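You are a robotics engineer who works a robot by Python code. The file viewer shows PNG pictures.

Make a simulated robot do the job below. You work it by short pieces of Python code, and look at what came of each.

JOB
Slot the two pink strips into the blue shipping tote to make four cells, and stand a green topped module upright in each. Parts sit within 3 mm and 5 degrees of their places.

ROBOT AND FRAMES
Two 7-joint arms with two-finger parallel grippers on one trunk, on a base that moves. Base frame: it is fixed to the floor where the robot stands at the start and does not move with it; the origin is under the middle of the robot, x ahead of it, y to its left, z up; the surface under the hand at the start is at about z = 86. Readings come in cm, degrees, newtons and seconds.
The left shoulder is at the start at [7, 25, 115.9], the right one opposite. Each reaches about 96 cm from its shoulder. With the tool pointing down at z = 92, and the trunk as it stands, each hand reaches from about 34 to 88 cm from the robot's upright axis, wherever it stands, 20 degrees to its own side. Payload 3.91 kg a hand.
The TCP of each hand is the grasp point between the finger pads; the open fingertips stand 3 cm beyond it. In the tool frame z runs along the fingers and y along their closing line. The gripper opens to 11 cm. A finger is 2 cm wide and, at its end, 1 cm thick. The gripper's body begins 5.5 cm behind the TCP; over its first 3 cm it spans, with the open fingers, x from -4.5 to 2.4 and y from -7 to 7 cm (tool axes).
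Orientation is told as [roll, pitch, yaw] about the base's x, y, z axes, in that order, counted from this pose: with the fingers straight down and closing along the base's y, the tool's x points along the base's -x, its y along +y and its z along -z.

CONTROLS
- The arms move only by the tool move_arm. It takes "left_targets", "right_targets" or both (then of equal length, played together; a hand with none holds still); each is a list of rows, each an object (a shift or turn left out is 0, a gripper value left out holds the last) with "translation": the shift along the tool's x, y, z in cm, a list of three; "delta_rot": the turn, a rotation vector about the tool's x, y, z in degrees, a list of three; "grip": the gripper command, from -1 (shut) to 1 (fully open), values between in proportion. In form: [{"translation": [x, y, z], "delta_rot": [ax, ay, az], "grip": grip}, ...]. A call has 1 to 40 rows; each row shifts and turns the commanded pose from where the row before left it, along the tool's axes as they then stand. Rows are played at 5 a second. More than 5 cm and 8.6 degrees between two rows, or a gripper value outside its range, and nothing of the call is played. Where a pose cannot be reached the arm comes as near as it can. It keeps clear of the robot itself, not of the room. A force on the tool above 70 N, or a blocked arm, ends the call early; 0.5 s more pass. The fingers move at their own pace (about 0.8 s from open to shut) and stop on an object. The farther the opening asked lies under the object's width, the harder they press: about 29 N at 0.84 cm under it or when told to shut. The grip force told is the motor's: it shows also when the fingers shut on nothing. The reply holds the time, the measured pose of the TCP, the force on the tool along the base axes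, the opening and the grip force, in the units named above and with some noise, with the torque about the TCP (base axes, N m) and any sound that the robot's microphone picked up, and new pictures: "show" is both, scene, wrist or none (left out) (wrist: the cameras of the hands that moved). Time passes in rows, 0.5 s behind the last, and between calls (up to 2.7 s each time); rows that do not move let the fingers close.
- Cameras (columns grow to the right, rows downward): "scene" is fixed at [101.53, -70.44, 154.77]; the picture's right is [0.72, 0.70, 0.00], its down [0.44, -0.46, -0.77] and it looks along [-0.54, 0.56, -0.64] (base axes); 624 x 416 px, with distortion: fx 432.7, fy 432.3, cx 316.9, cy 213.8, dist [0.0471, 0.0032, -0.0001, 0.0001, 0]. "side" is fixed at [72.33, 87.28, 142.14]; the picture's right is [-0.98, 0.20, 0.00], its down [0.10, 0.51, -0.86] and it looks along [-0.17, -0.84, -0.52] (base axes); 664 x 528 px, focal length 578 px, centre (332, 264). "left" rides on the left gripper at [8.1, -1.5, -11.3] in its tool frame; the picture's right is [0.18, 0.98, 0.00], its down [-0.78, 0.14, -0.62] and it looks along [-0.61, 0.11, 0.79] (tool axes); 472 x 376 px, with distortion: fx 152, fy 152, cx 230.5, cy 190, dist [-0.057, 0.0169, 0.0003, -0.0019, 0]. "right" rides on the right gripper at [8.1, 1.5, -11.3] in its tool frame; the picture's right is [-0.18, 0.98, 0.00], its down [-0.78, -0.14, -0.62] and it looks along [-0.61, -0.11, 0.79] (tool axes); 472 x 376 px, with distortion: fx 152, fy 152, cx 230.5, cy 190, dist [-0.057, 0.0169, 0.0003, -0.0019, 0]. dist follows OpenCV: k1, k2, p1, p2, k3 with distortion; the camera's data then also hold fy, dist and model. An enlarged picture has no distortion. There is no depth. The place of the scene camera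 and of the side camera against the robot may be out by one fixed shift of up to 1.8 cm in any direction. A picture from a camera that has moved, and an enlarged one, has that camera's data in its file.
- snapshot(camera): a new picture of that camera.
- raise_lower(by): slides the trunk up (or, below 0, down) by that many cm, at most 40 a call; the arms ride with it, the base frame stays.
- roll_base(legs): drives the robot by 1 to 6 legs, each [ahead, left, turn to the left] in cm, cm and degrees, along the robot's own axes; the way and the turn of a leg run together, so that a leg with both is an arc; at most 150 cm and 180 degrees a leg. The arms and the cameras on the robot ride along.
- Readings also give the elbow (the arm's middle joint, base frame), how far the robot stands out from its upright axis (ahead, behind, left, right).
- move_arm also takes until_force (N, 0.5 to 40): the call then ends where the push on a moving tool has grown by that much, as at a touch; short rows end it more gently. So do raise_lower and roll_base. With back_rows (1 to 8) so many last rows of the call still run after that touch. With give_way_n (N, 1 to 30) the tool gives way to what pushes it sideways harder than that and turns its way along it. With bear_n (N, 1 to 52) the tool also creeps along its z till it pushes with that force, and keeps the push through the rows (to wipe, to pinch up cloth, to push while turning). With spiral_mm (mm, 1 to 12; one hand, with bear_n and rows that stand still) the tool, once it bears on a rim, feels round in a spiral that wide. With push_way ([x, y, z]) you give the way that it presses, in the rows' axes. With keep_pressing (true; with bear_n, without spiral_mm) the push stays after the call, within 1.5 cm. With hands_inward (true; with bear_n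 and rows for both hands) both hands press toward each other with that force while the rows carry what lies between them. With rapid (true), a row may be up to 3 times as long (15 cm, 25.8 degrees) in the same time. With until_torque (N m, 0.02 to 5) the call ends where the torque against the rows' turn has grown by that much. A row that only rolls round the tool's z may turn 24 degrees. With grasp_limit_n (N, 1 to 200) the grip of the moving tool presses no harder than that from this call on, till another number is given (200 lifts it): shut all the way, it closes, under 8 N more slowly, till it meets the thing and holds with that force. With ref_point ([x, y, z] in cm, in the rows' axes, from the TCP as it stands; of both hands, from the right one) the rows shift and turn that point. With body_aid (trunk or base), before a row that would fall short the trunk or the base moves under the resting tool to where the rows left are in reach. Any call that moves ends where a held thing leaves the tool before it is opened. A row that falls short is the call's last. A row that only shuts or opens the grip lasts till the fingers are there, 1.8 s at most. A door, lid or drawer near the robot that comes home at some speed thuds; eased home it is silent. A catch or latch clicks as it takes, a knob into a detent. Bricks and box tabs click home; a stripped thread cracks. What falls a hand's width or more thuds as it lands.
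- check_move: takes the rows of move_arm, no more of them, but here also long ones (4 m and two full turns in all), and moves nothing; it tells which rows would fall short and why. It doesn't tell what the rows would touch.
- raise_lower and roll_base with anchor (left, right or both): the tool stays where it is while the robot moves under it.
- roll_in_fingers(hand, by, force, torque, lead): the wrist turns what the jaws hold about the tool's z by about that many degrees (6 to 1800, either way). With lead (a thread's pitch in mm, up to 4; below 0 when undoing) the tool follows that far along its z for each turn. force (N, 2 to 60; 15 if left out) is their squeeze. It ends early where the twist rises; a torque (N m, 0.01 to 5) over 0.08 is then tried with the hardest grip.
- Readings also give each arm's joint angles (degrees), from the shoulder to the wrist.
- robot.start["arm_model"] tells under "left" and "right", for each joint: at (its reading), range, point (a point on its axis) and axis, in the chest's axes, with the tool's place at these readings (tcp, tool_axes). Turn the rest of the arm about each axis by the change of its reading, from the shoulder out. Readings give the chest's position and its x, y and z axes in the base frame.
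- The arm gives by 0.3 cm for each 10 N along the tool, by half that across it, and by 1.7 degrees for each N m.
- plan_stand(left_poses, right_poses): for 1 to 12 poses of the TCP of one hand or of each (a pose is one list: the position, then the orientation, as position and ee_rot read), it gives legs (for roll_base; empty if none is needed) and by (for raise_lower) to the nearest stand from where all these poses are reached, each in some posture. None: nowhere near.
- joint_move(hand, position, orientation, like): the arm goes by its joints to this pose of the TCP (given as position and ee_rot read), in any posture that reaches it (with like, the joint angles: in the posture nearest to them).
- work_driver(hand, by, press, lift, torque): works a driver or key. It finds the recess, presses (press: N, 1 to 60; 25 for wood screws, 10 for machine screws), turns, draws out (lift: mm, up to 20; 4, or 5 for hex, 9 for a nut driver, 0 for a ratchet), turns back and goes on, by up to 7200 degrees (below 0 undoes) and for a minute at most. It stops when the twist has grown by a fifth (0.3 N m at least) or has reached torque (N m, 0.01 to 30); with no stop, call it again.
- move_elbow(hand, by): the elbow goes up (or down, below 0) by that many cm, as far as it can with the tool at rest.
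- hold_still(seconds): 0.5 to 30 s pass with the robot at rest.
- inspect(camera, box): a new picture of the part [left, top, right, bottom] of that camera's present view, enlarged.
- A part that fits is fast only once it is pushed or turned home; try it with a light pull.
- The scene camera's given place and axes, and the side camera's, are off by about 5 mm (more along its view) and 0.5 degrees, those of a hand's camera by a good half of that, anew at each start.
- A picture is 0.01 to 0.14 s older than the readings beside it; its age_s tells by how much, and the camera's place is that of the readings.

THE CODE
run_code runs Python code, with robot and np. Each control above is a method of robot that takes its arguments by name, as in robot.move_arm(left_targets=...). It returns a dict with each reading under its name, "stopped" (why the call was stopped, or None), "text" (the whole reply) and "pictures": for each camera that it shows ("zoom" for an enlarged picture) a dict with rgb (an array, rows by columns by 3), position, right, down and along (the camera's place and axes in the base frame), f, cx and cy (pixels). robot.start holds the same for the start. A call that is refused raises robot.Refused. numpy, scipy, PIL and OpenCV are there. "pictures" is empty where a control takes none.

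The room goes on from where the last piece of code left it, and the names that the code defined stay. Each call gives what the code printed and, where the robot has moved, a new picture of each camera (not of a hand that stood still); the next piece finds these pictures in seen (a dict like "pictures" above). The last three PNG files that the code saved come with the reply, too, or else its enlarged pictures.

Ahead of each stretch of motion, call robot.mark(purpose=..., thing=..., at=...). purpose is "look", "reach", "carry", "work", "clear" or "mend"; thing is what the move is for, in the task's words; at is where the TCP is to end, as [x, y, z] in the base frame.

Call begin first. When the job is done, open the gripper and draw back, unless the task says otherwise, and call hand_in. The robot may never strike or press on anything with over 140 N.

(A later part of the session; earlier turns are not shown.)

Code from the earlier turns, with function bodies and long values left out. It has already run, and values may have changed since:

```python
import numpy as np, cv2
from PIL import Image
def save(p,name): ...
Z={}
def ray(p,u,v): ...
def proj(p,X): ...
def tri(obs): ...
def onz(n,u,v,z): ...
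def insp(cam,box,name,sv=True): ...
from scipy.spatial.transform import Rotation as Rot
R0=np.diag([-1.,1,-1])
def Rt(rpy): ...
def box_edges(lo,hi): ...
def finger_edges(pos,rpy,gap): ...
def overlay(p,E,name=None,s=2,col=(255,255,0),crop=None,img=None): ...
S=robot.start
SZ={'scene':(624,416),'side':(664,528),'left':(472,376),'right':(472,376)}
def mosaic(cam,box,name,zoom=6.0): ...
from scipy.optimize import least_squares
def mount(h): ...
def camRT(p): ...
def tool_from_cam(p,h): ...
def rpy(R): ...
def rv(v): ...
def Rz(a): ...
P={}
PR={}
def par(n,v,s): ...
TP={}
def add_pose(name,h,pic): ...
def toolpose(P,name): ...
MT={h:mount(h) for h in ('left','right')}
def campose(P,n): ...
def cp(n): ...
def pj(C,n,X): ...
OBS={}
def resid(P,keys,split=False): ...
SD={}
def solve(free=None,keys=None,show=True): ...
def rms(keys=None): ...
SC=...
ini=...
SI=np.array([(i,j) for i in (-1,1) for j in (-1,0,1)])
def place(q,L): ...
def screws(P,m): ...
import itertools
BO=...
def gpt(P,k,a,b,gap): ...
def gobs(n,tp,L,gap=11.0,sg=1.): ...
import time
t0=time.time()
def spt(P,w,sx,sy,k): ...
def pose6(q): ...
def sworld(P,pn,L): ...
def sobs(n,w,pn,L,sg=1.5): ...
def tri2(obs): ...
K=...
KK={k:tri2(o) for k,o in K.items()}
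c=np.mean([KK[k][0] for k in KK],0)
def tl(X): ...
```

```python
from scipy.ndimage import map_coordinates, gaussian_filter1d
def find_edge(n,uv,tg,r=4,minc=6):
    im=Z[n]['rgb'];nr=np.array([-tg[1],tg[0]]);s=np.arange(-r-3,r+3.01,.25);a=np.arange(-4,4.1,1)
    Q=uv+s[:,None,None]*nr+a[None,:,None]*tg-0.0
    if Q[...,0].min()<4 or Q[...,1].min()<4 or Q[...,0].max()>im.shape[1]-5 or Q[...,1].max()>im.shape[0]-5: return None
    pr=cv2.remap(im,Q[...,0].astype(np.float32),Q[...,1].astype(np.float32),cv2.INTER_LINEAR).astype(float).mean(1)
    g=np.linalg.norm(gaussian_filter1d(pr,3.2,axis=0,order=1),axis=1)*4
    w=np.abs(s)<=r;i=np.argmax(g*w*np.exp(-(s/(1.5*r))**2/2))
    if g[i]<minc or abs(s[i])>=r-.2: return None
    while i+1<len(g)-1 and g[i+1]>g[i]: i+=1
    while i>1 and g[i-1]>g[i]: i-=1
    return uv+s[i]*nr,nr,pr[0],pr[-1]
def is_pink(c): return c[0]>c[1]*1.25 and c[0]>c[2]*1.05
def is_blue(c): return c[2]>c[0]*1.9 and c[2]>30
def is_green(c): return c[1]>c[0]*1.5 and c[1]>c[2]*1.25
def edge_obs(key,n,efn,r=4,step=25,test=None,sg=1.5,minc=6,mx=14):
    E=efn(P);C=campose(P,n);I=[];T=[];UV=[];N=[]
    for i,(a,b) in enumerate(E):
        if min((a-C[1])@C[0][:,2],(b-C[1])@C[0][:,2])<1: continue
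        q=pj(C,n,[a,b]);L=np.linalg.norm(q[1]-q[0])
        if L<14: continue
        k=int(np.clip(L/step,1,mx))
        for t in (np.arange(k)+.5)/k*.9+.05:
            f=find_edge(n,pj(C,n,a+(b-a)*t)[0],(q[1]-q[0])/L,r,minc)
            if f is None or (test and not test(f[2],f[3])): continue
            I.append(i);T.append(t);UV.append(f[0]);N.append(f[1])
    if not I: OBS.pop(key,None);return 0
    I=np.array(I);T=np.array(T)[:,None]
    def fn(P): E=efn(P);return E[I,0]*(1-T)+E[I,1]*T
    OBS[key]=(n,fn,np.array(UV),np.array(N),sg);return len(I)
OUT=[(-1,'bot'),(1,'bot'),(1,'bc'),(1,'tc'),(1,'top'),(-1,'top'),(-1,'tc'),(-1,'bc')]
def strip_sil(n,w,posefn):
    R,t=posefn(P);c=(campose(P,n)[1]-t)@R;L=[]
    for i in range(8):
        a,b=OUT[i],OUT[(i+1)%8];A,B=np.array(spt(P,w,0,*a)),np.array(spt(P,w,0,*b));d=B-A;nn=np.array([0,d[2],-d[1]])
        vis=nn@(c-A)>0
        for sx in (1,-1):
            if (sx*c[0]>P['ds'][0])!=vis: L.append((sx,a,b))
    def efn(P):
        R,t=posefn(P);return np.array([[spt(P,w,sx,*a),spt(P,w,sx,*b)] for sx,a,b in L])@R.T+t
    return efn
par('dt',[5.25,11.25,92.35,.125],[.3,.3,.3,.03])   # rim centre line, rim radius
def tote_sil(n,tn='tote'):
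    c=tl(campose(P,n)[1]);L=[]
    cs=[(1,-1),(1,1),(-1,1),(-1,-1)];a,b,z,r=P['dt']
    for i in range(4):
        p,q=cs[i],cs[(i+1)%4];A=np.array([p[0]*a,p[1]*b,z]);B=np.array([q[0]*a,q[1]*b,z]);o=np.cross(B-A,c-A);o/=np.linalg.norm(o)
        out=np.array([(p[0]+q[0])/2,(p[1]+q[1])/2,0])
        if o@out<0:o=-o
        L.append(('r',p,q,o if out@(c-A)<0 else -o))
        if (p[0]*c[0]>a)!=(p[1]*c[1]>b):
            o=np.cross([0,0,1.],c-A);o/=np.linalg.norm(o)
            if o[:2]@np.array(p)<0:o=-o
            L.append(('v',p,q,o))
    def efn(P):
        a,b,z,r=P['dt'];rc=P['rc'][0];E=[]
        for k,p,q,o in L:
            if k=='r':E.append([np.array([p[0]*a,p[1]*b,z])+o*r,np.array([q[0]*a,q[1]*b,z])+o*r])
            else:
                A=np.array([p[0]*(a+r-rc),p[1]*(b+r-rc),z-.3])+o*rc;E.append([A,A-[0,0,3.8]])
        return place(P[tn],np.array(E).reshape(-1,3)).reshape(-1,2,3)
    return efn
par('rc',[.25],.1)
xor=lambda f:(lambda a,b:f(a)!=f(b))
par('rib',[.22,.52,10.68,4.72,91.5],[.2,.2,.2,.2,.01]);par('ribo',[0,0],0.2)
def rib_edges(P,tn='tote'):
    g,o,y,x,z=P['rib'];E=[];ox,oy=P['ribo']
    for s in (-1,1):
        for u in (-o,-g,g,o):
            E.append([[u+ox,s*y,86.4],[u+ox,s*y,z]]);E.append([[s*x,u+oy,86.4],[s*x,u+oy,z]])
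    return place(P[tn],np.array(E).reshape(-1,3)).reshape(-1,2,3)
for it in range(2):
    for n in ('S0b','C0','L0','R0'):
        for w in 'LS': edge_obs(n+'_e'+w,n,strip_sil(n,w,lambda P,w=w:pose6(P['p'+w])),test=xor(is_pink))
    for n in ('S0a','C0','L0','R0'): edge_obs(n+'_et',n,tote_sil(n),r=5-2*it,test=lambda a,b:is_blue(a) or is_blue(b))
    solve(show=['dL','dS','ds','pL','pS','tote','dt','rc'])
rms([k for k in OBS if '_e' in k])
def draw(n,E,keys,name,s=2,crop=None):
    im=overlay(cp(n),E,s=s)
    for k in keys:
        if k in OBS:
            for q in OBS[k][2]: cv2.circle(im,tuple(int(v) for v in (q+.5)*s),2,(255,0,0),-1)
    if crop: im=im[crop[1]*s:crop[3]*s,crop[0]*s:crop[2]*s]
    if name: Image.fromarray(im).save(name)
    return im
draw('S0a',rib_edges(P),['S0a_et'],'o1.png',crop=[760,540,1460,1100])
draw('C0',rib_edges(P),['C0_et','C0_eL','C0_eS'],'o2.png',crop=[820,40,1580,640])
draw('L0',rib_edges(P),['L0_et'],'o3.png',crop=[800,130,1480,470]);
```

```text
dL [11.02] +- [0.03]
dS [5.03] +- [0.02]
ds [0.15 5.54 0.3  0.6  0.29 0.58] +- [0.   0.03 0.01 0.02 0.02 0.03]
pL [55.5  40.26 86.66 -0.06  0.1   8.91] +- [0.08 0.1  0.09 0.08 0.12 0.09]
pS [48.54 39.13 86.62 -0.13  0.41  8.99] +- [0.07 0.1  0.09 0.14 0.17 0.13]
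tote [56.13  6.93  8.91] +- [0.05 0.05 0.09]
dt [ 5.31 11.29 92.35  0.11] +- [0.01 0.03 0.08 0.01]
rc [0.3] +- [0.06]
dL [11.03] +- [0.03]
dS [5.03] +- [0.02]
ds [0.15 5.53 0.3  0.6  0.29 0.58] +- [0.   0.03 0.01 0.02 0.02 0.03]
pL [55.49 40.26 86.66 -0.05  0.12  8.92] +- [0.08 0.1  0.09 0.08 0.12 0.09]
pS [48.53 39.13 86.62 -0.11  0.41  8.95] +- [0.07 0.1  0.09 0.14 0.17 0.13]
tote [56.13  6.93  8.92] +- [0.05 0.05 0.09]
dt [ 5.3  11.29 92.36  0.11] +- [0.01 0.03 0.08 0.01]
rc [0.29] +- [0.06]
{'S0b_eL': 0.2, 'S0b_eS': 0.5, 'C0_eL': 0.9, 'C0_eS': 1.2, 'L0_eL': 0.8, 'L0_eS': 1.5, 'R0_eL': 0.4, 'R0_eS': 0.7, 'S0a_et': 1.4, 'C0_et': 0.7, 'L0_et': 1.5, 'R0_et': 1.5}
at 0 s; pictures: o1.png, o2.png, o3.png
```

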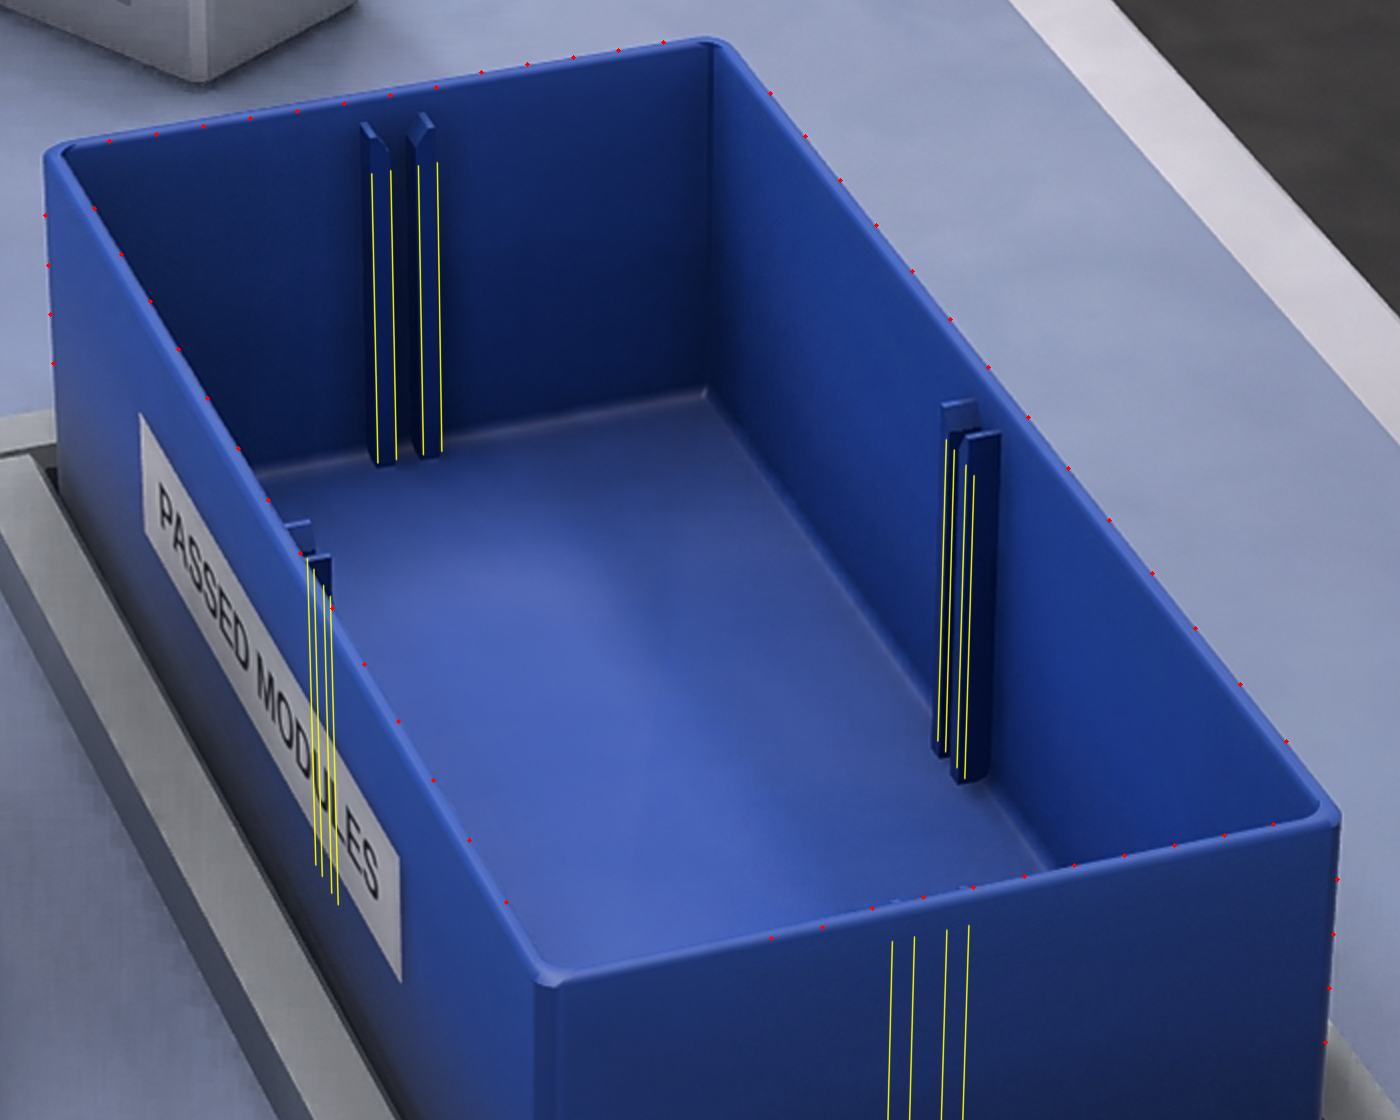

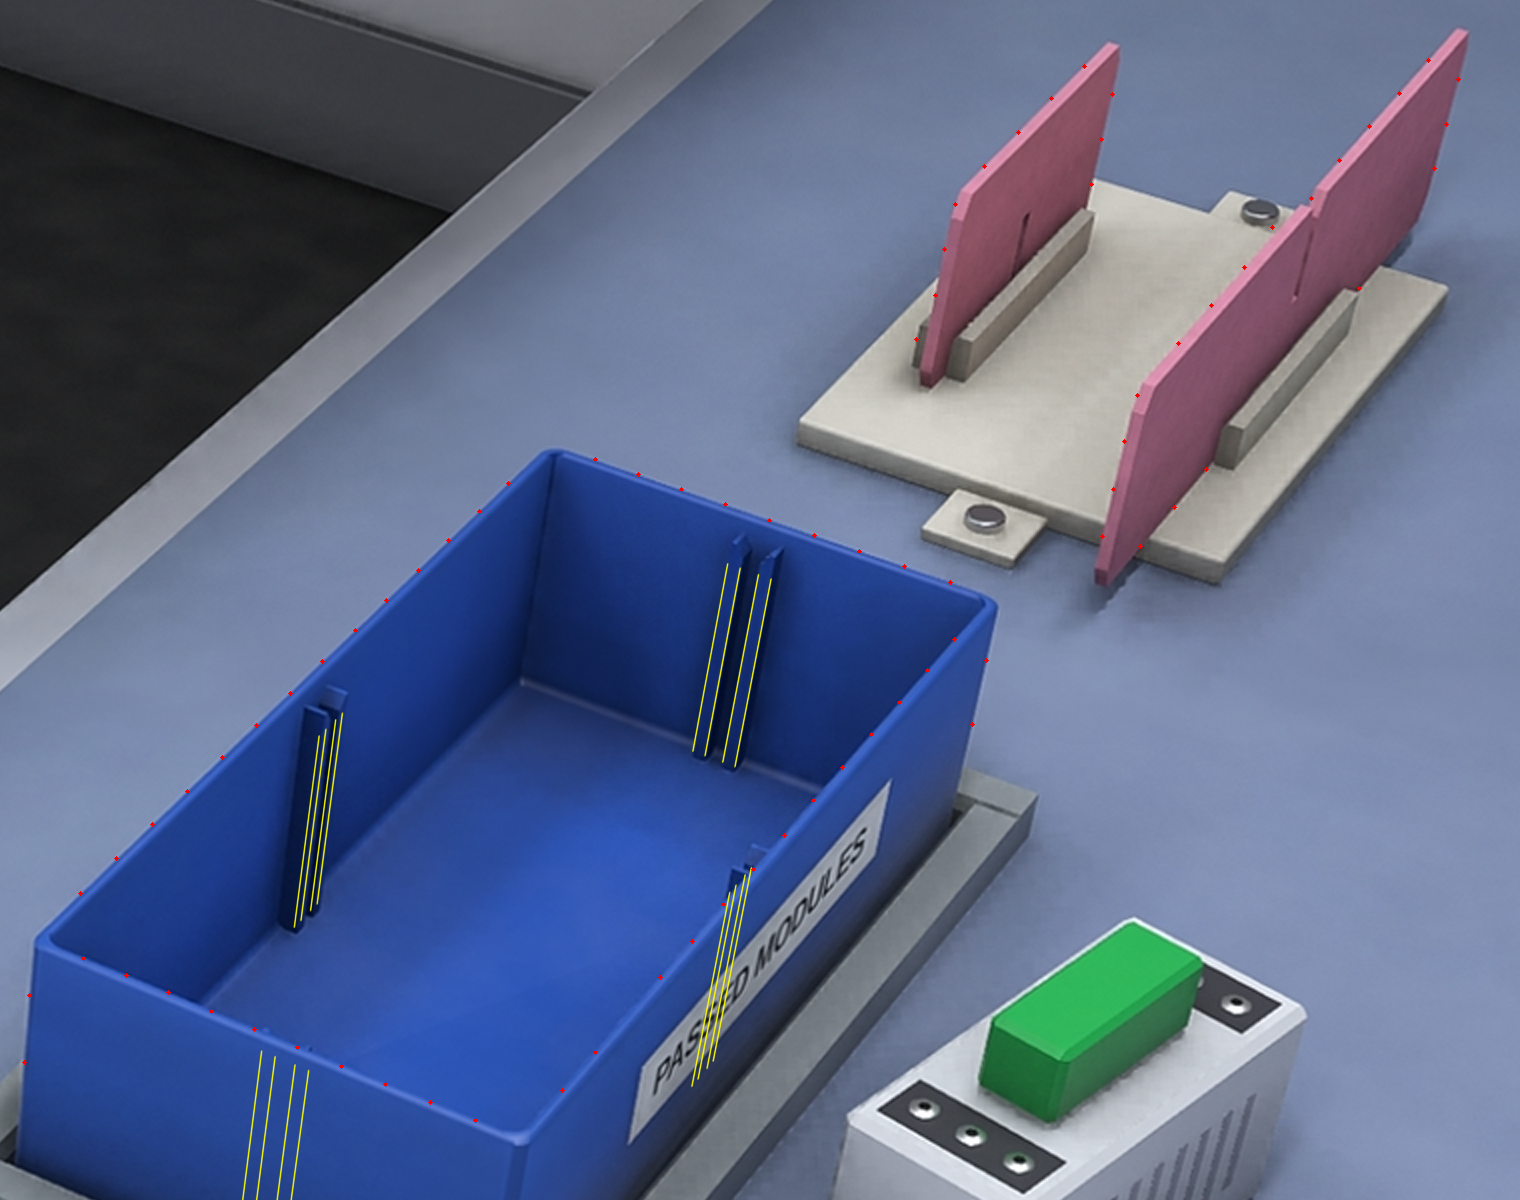

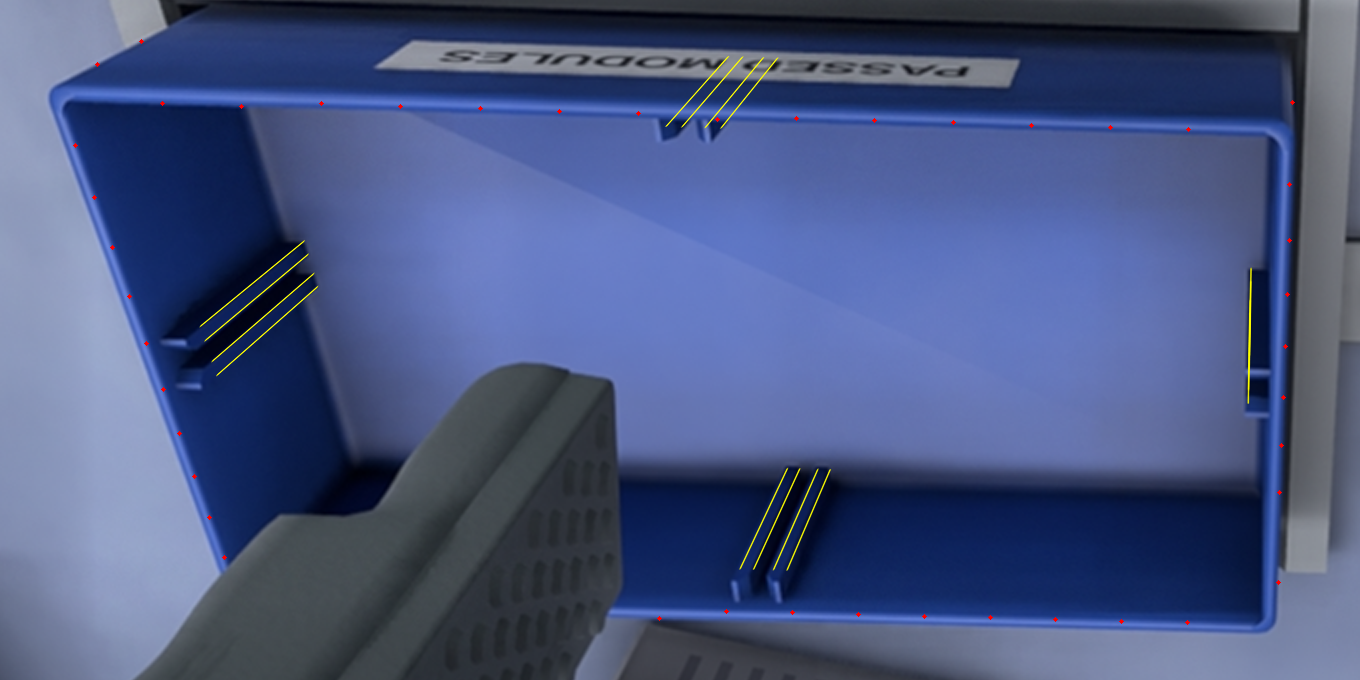

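```python
G=lambda w: float(np.clip(2*w/11-1,-1,1))
CMD={'left':toolpose(P,'L0'),'right':toolpose(P,'R0')};GR={'left':1.,'right':1.}
def rows_from(start,poses,grips=None):
    R,t=start;rows=[]
    for i,(R2,t2) in enumerate(poses):
        r={'translation':[float(v) for v in R.T@(t2-t)],'delta_rot':[float(v) for v in Rot.from_matrix(R.T@R2).as_rotvec(degrees=True)]}
        if grips is not None and grips[i] is not None: r['grip']=float(grips[i])
        rows.append(r);R,t=R2,t2
    return rows
def curve(pts,rad=5):
    pts=[np.array(p,float) for p in pts];out=[pts[0]]
    for i in range(1,len(pts)-1):
        a,b,c=pts[i-1:i+2];la,lc=np.linalg.norm(b-a),np.linalg.norm(c-b)
        r_=rad[i-1] if isinstance(rad,list) else rad;ra,rc=r_ if isinstance(r_,tuple) else (r_,r_)
        p=b+(a-b)/la*min(ra,la*(1 if i==1 else .5));q=b+(c-b)/lc*min(rc,lc*(1 if i==len(pts)-2 else .5))
        out+=[(1-u)**2*p+2*u*(1-u)*b+u*u*q for u in np.linspace(0,1,30)]
    out=np.array(out+[pts[-1]]);s=np.r_[0,np.cumsum(np.linalg.norm(np.diff(out,axis=0),axis=1))]+np.arange(len(out))*1e-9
    return np.c_[[np.interp(np.linspace(0,s[-1],400),s,out[:,k]) for k in range(3)]].T
def path(start,pts,R1,rad=5,v=4.2,w=7.5,acc=1.3,rot=(0,1),v_end=0.,v0=0.):
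    Ra,t=start;X=curve([t]+list(pts),rad);u=np.linspace(0,1,400)
    k=np.clip((u-rot[0])/(rot[1]-rot[0]),0,1)
    if rot!=(0,1): k=.5*k+.5*(3*k*k-2*k**3)
    w_=Rot.from_matrix(R1@Ra.T).as_rotvec();ang=np.degrees(np.linalg.norm(w_))
    ds=np.maximum(np.linalg.norm(np.diff(X,axis=0),axis=1),np.diff(k)*ang*v/w)+1e-9;s=np.r_[0,np.cumsum(ds)];sm=(s[1:]+s[:-1])/2
    sp=np.minimum(v,np.minimum(np.sqrt(v0**2+2*acc*sm),np.sqrt(v_end**2+2*acc*(s[-1]-sm))));T=np.r_[0,np.cumsum(ds/sp)];n=int(np.ceil(T[-1]))
    uu=np.interp(np.linspace(0,T[-1],n+1)[1:],T,u)
    return [(Rot.from_rotvec(w_*np.interp(a,u,k)).as_matrix()@Ra,np.array([np.interp(a,u,X[:,j]) for j in range(3)])) for a in uu]
LOG=[]
def play(h,poses,grips=None,**kw):
    r=robot.move_arm(**{h+'_targets':rows_from(CMD[h],poses,grips)},**kw)
    CMD[h]=poses[-1]
    if grips is not None: GR[h]=[g for g in grips if g is not None][-1]
    LOG.append(r);rep(h,r);return r
def rep(h,r):
    print('t',r['time'],'stopped',r['stopped'],'| cmd',CMD[h][1],rpy(CMD[h][0]),'| read',r[h+'_position'],r[h+'_ee_rot'])
    print('  ',{k.replace(h+'_',''):v for k,v in r.items() if k not in ('text','pictures','time','stopped','stands out','chest axes',h+'_position',h+'_ee_rot') and not k.startswith('right' if h=='left' else 'left')})
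def ramp(g0,g1,n,a=0.,b=1.): return list(g0+(g1-g0)*np.clip((np.arange(1,n+1)/n-a)/(b-a),0,1))
yL=P['pL'][5]+90;RL=Rt([0,0,yL]);gx,gy=P['pL'][:2];tx,ty=P['tote'][:2]
p1=path(CMD['left'],[[gx,gy,106],[gx,gy,98]],RL,rad=[(14,7)],rot=(0,.92));print(len(p1))
print(robot.check_move(left_targets=rows_from(CMD['left'],p1))['text'])
sx,sy=P['pS'][:2];RS=Rt([0,0,yL-90])
pp=[(RL,[gx,gy,98]),(RL,[gx,gy,92.2]),(RL,[gx,gy,102]),(RL,[tx,ty,102]),(RL,[tx,ty,91.8]),(RL,[tx,ty,100]),(RL,[sx,sy,100]),(RL,[sx,sy,92.2]),(RL,[sx,sy,102]),(RS,[tx,ty,102]),(RS,[tx,ty,91.8])]
print(robot.check_move(left_targets=rows_from(CMD['left'],[(R,np.array(t)) for R,t in pp])))
```

```text
17
every row is in reach
{'stopped': None, 'text': 'every row is in reach', 'every row is in reach': '', 'pictures': {}}
at 0 s; pictures: scene, side
```

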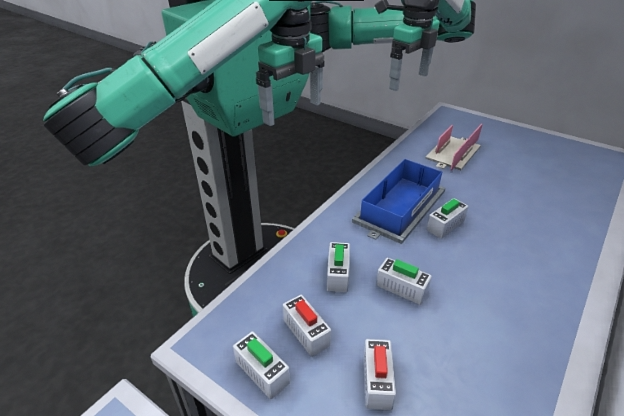

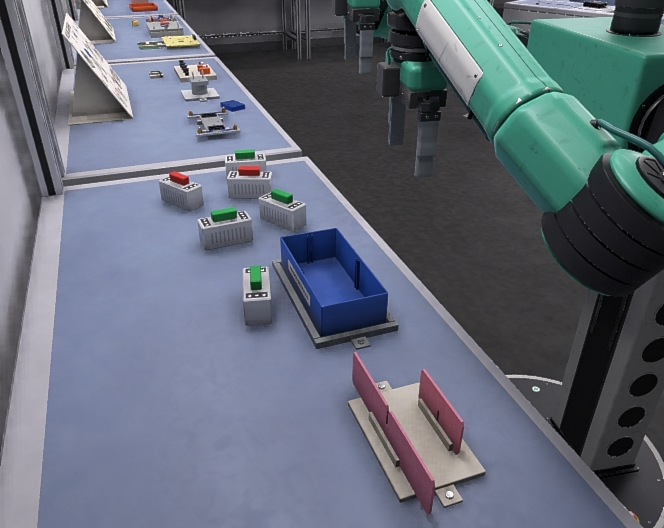

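```python
robot.mark(purpose='reach',thing='long pink strip',at=[float(gx),float(gy),92.2])
p1=path(CMD['left'],[[gx,gy,105],[gx,gy,97]],RL,rad=[(14,7)],rot=(0,.92))
r=play('left',p1,ramp(1,G(3.0),len(p1),.1,.8),show='wrist')
print(r['text'])
R_,t_=tool_from_cam(r['pictures']['left'],'left');print(t_,rpy(R_))
```

```text
t 4.5 stopped None | cmd [55.49 40.26 97.  ] [ 0.   -0.   98.92] | read [55.49, 40.38, 97.36] [-0.1, -0.2, 98.8]
   {'contact_force': [-0.2, -0.1, -0.3], 'moment': [0.04, 0.0, 0.02], 'finger_gap': 3.0, 'grip_force': 0.2, 'joint angles': [91.6, 67.1, -90.6, 104.5, -89.5, 90.6, -43.7], 'elbow': [24.17, 60.91, 115.82], "left joints allow a turn about the tool's z of": [120.0, -210.0], 'trunk travel left (down, up)': [-59.4, 34.6], 'robot x, y, heading': [-0.04, -0.22, 0.1], 'chest position': [0.44, -0.01, 115.5]}
time: 4.5
left_position: [55.49, 40.38, 97.36]
left_ee_rot: [-0.1, -0.2, 98.8]
left_contact_force: [-0.2, -0.1, -0.3]
left_moment: [0.04, 0.0, 0.02]
left_finger_gap: 3.0
left_grip_force: 0.2
left_joint angles: [91.6, 67.1, -90.6, 104.5, -89.5, 90.6, -43.7]
left_elbow: [24.17, 60.91, 115.82]
right_position: [45.84, -19.98, 120.94]
right_ee_rot: [0.0, 0.1, 0.1]
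right_contact_force: [-1.1, 0.1, 0.0]
right_moment: [-0.02, -0.01, 0.01]
right_finger_gap: 10.99
right_grip_force: 0.0
right_joint angles: [103.7, 44.6, -66.5, 113.2, -66.1, 115.5, -103.9]
right_elbow: [35.58, -51.65, 123.58]
left joints allow a turn about the tool's z of: [120.0, -210.0]
trunk travel left (down, up): [-59.4, 34.6]
robot x, y, heading: [-0.04, -0.22, 0.1]
stands out: [61.3, 29.0, 68.4, 59.7]
chest position: [0.44, -0.01, 115.5]
chest axes: [[1.0, 0.0, -0.0035], [0.0, 1.0, -0.0006], [0.0035, 0.0006, 1.0]]
[55.29 40.19 97.18] [-0.13 -0.15 98.84]
at 4 s; pictures: scene, left, side
```

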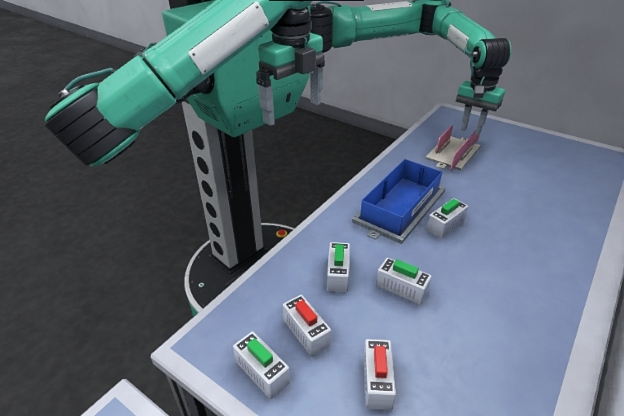

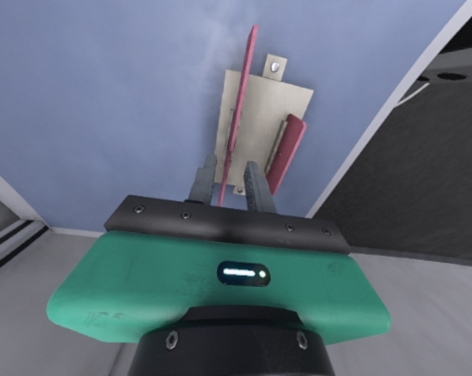

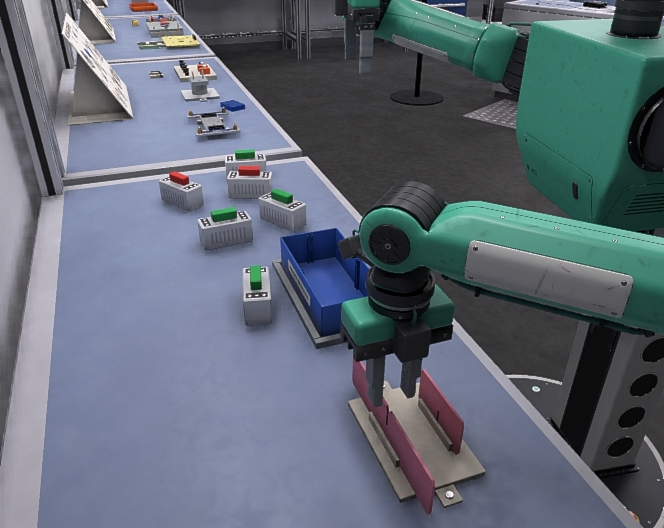

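```python
R_,t_=tool_from_cam(seen['left'],'left');print(t_,rpy(R_))
mosaic('left',[170,15,330,240],'L1');add_pose('L1','left',Z['L1']);Z['L1']['tp']='L1';print(TP['L1'][2])
mosaic('side',[338,295,460,420],'S1')
mosaic('scene',[420,75,524,175],'C1');
```

```text
[55.29 40.19 97.18] [-0.13 -0.15 98.84]
L1 (1416, 1027, 3) 15 [ 57.97  32.38 108.46]
[55.29 40.19 97.18]
S1 (751, 731, 3) 4 [ 72.33  87.28 142.14]
C1 (596, 623, 3) 2 [101.53 -70.44 154.77]
at 4 s; pictures: L1.png, S1.png, C1.png
```

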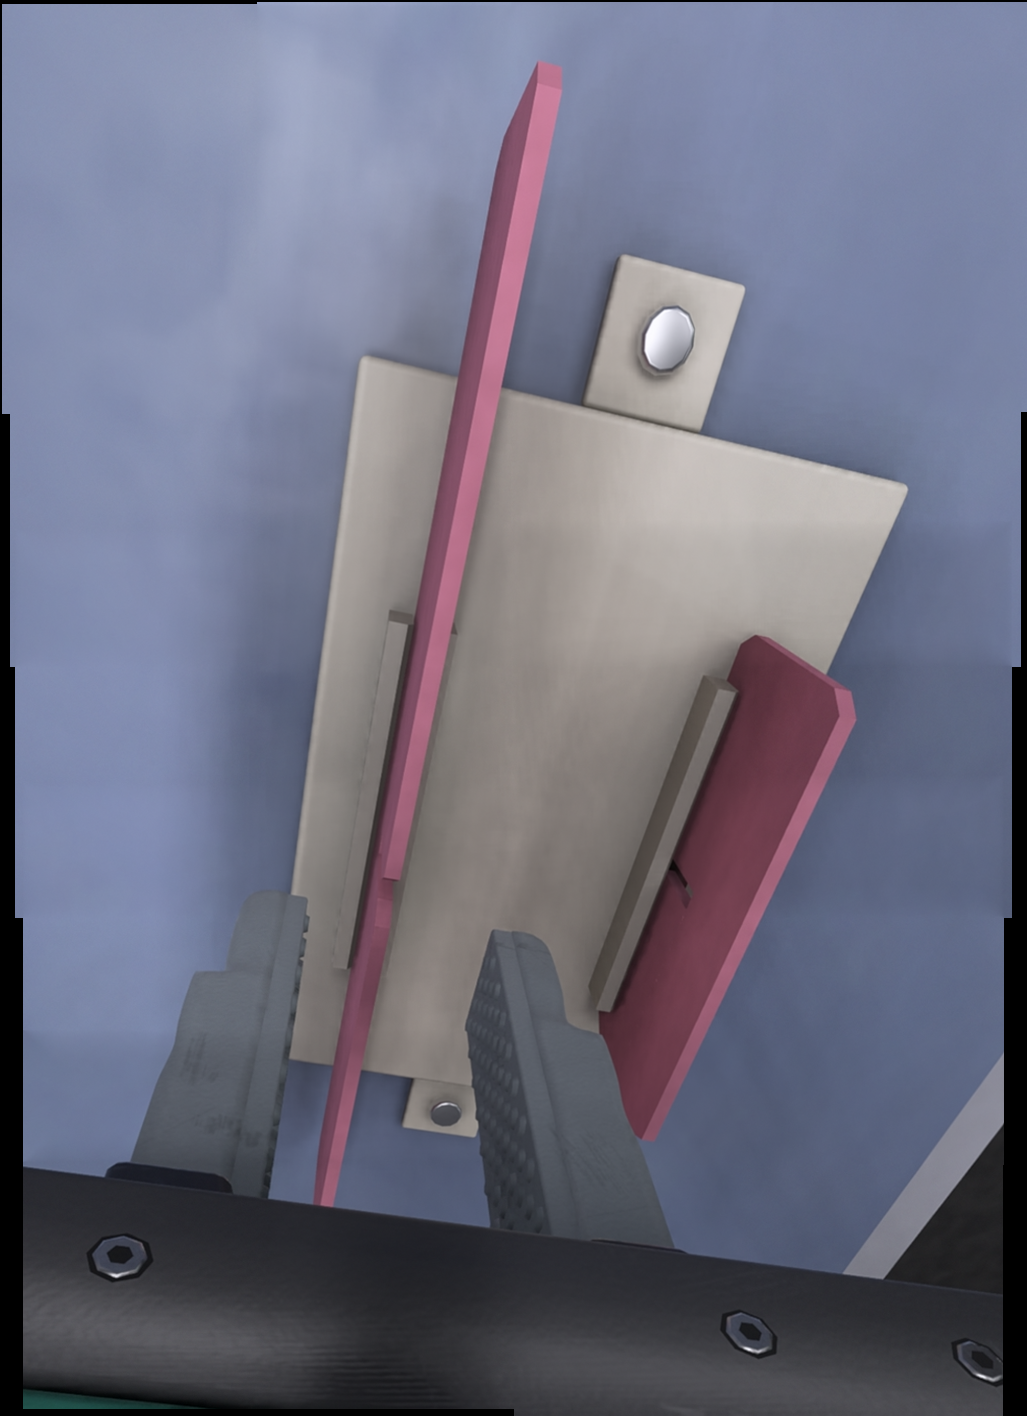

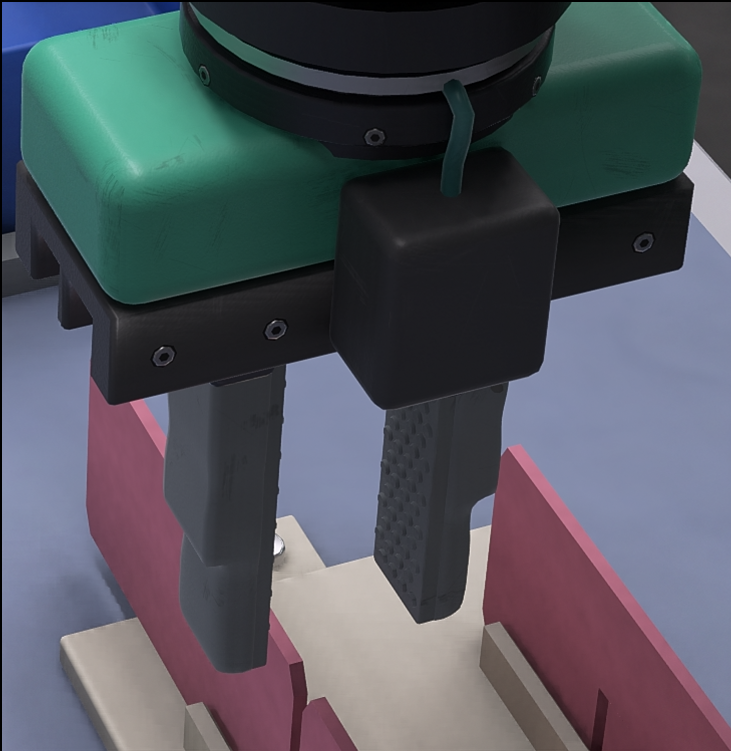

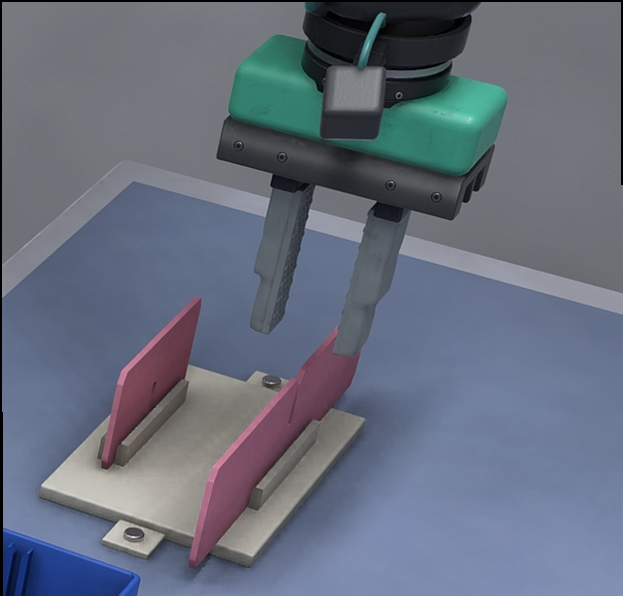

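```python
for k in ('tp_L0','tp_R0','tp_L1'): PR[k]=(PR[k][0],np.array([.1]*3+[.07]*3))
gobs('S1','L1',[('h',-1,-2,163,356),('h',-1,-1,275,329),('h',-1,2,644,242)])
gobs('C1','L1',[('h',1,2,238,146),('h',1,1,282,157),('h',1,-1,390,185),('h',1,-2,436,197)])
gobs('L1','L1',[('h',1,-1,120,1255),('h',1,1,750,1332),('h',1,2,982,1360)],sg=2.)
gobs('L1','L1',[('t',1,-1,307,897),('t',1,1,493,930),('t',-1,1,465,1028)],gap=3.0,sg=4.)
gobs('S1','L1',[('t',-1,-1,266,665),('t',-1,1,418,623)],gap=3.0,sg=3.)
def bobs(n,b,uv,sg=1.5): OBS[n+'_'+b]=(n,lambda P:np.r_[P[b],P['bz']],np.array([uv],float),None,sg)
bobs('L1','bs-',(668,338));bobs('L1','bs+',(445,1114));bobs('C1','bs-',(134,533));bobs('C1','bs+',(271,380))
sobs('L1','L','pL',[(1,-1,'tc',539,61),(-1,-1,'tc',563,67),(1,-1,'top',537,85),(-1,-1,'top',562,91),(1,-1,'nm',384,877),(-1,-1,'nm',400,880),(1,1,'nm',375,925)])
sobs('L1','S','pS',[(-1,-1,'top',856,719),(1,-1,'top',839,714),(-1,-1,'tc',850,692),(1,1,'top',642,1138),(-1,1,'top',655,1140)])
rms([k for k in OBS if k[1]=='1'])
solve(show=False)
for w in 'LS': edge_obs('L1_e'+w,'L1',strip_sil('L1',w,lambda P,w=w:pose6(P['p'+w])),test=xor(is_pink))
solve(show=['dL','dS','ds','pL','pS','tote','dt','cam_left','tp_L0','tp_R0','tp_L1','gh','gt']);rms([k for k in OBS if k[1]=='1'])
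R_,t_=toolpose(P,'L1');print(t_,rpy(R_))
```

```text
{'S1_ghL1': 6.8, 'C1_ghL1': 2.6, 'L1_ghL1': 0.9, 'L1_gtL1': 3.3, 'S1_gtL1': 6.6, 'L1_bs-': 9.8, 'L1_bs+': 2.8, 'C1_bs-': 0.7, 'C1_bs+': 0.6, 'L1_ptspL': 14.8, 'L1_ptspS': 8.2}
dL [11.] +- [0.02]
dS [5.01] +- [0.01]
ds [0.15 5.52 0.3  0.59 0.29 0.58] +- [0.   0.02 0.01 0.02 0.02 0.03]
pL [55.48 40.1  86.72 -0.05  0.06  8.84] +- [0.07 0.08 0.08 0.08 0.1  0.08]
pS [48.54 39.   86.69 -0.1   0.32  8.94] +- [0.07 0.08 0.08 0.11 0.15 0.1 ]
tote [56.08  6.87  8.86] +- [0.06 0.06 0.09]
dt [ 5.29 11.25 92.4   0.12] +- [0.01 0.02 0.08 0.01]
cam_left [-0.07  0.17  0.39 -0.13  0.13 -0.11] +- [0.01 0.03 0.05 0.07 0.06 0.06]
tp_L0 [ 0.06 -0.1   0.03 -0.01 -0.04  0.03] +- [0.06 0.06 0.06 0.05 0.06 0.05]
tp_R0 [-0.11  0.07 -0.05 -0.01 -0.01 -0.04] +- [0.07 0.08 0.06 0.06 0.06 0.06]
tp_L1 [ 0.06  0.04  0.01 -0.02  0.02  0.03] +- [0.07 0.08 0.06 0.06 0.05 0.05]
gh [ 2.32  2.52  4.6  -6.4 ] +- [0.02 0.01 0.01 0.04]
gt [0.95 0.09 3.  ] +- [0.02 0.02 0.03]
{'S1_ghL1': 0.2, 'C1_ghL1': 0.3, 'L1_ghL1': 0.5, 'L1_gtL1': 3.0, 'S1_gtL1': 0.7, 'L1_bs-': 0.6, 'L1_bs+': 0.7, 'C1_bs-': 0.6, 'C1_bs+': 0.6, 'L1_ptspL': 0.8, 'L1_ptspS': 0.7, 'L1_eL': 0.2, 'L1_eS': 0.7}
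[55.35 40.23 97.19] [-0.11 -0.13 98.87]
at 4 s; pictures: none, as the robot has not moved
```

```python
CMD['left']=toolpose(P,'L1')
yL=P['pL'][5]+90;RL=Rt([0,0,yL]);gx,gy=P['pL'][:2];tx,ty=P['tote'][:2]
p=path(CMD['left'],[[gx,gy,92.25]],RL,v=1.5,acc=.8)
r=play('left',p+[p[-1]],ramp(G(3),G(1.6),len(p))+[-1],show='wrist')
R_,t_=tool_from_cam(r['pictures']['left'],'left');print(t_,rpy(R_))
```

```text
t 6.3 stopped None | cmd [55.48 40.1  92.25] [-0.   -0.   98.84] | read [55.62, 40.11, 92.26] [0.4, -0.1, 98.9]
   {'contact_force': [-0.5, 0.7, 0.7], 'moment': [-0.04, 0.01, -0.02], 'finger_gap': 0.25, 'grip_force': 29.2, 'joint angles': [86.9, 66.2, -92.7, 103.5, -92.4, 85.1, -43.7], 'elbow': [25.06, 60.96, 115.05], "left joints allow a turn about the tool's z of": [120.0, -210.0], 'trunk travel left (down, up)': [-59.4, 34.6], 'robot x, y, heading': [-0.04, -0.22, 0.1], 'chest position': [0.29, 0.02, 115.95]}
[55.6  40.11 92.36] [ 0.43 -0.04 98.77]
at 6 s; pictures: scene, left, side
```

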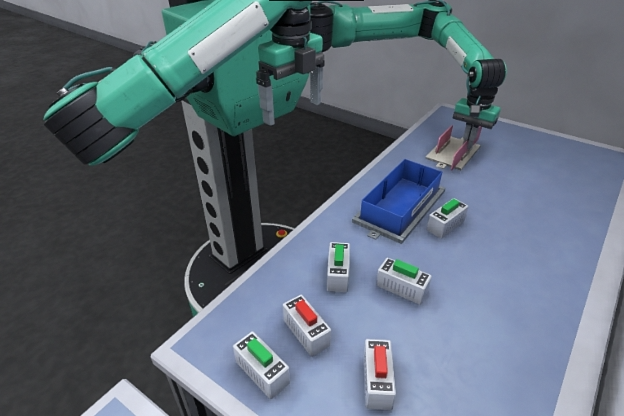

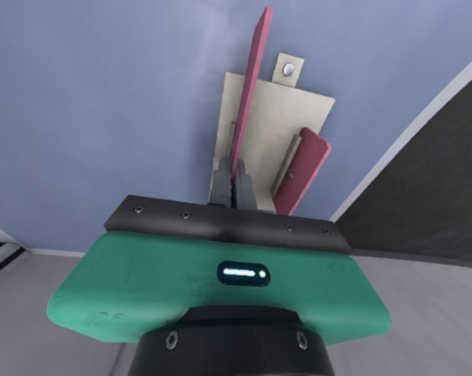

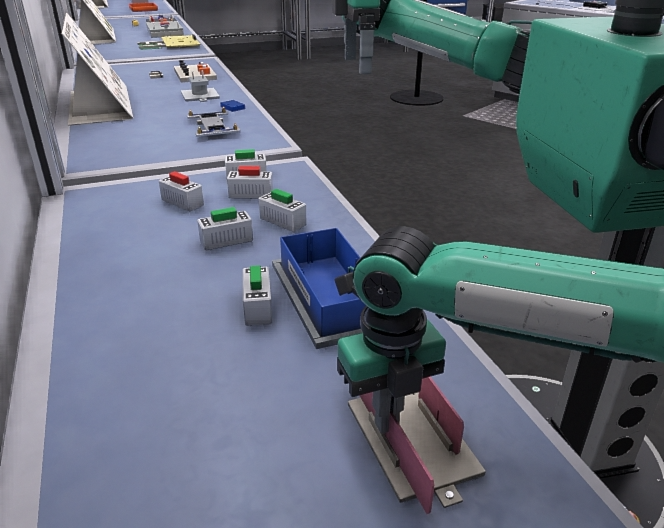

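```python
RT_=Rt([0,0,P['tote'][2]+90])
robot.mark(purpose='carry',thing='long pink strip',at=[float(tx),float(ty),91.9])
p=path(CMD['left'],[[gx,gy,101.5],[tx,ty,101.5],[tx,ty,98.8]],RT_,rad=[(6,8),(7,2.7)],v=3.2,acc=.8)
r=play('left',p,show='wrist')
R_,t_=tool_from_cam(r['pictures']['left'],'left');print(len(p),t_,rpy(R_))
```

```text
t 10.7 stopped None | cmd [56.08  6.87 98.8 ] [-0.    0.   98.86] | read [56.43, 6.81, 98.85] [0.1, 0.0, 98.9]
   {'contact_force': [-0.3, 0.0, -0.4], 'moment': [0.0, 0.0, 0.0], 'finger_gap': 0.25, 'grip_force': 29.4, 'joint angles': [92.9, 27.8, -90.4, 101.2, -87.4, 90.2, -7.7], 'elbow': [43.13, 42.03, 117.75], "left joints allow a turn about the tool's z of": [160.0, -180.0], 'trunk travel left (down, up)': [-59.4, 34.6], 'robot x, y, heading': [-0.04, -0.22, 0.1], 'chest position': [0.46, 0.02, 115.91]}
17 [56.23  7.09 98.83] [ 0.07  0.05 98.79]
at 11 s; pictures: scene, left, side
```

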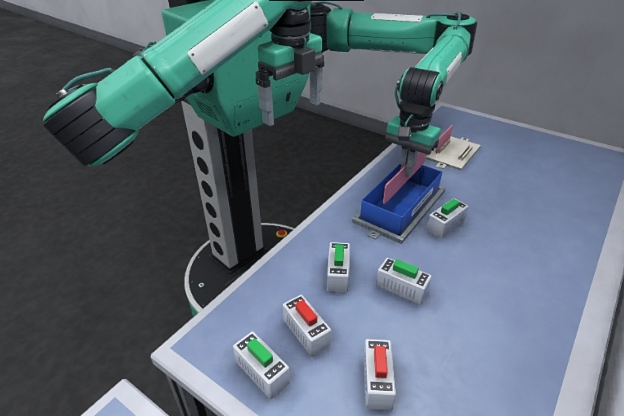

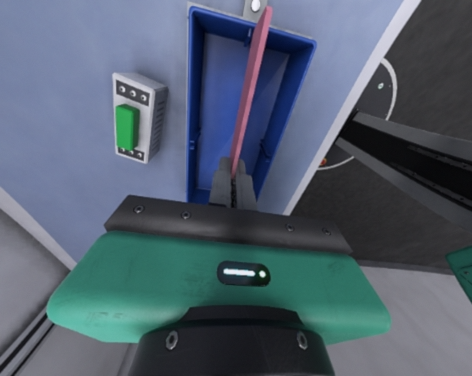

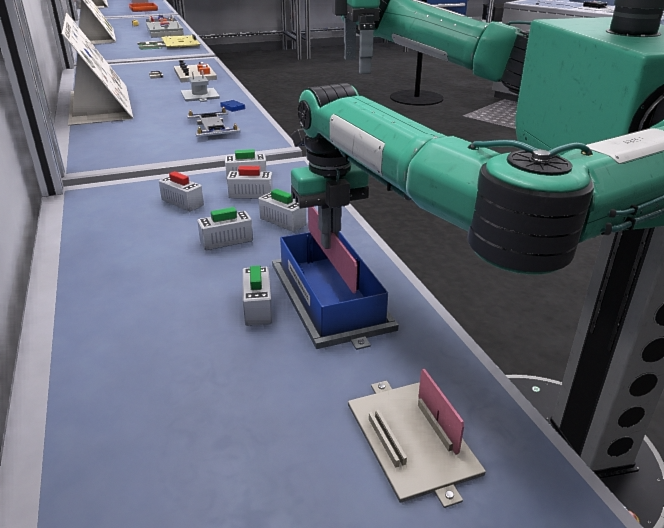

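```python
def hand_mosaic(h,box,n):
    mosaic(h,box,n);add_pose(n,h,Z[n]);Z[n]['tp']=n;PR['tp_'+n]=(PR['tp_'+n][0],np.array([.12]*3+[.08]*3))
hand_mosaic('left',[105,0,325,235],'L2')
mosaic('side',[235,185,405,355],'S2')
mosaic('scene',[350,120,470,245],'C2');
```

```text
L2 (1481, 1400, 3) 20 [ 58.93  -0.68 110.14]
S2 (1021, 1020, 3) 6 [ 72.33  87.28 142.14]
C2 (749, 719, 3) 4 [101.53 -70.44 154.77]
at 11 s; pictures: L2.png, S2.png, C2.png
```

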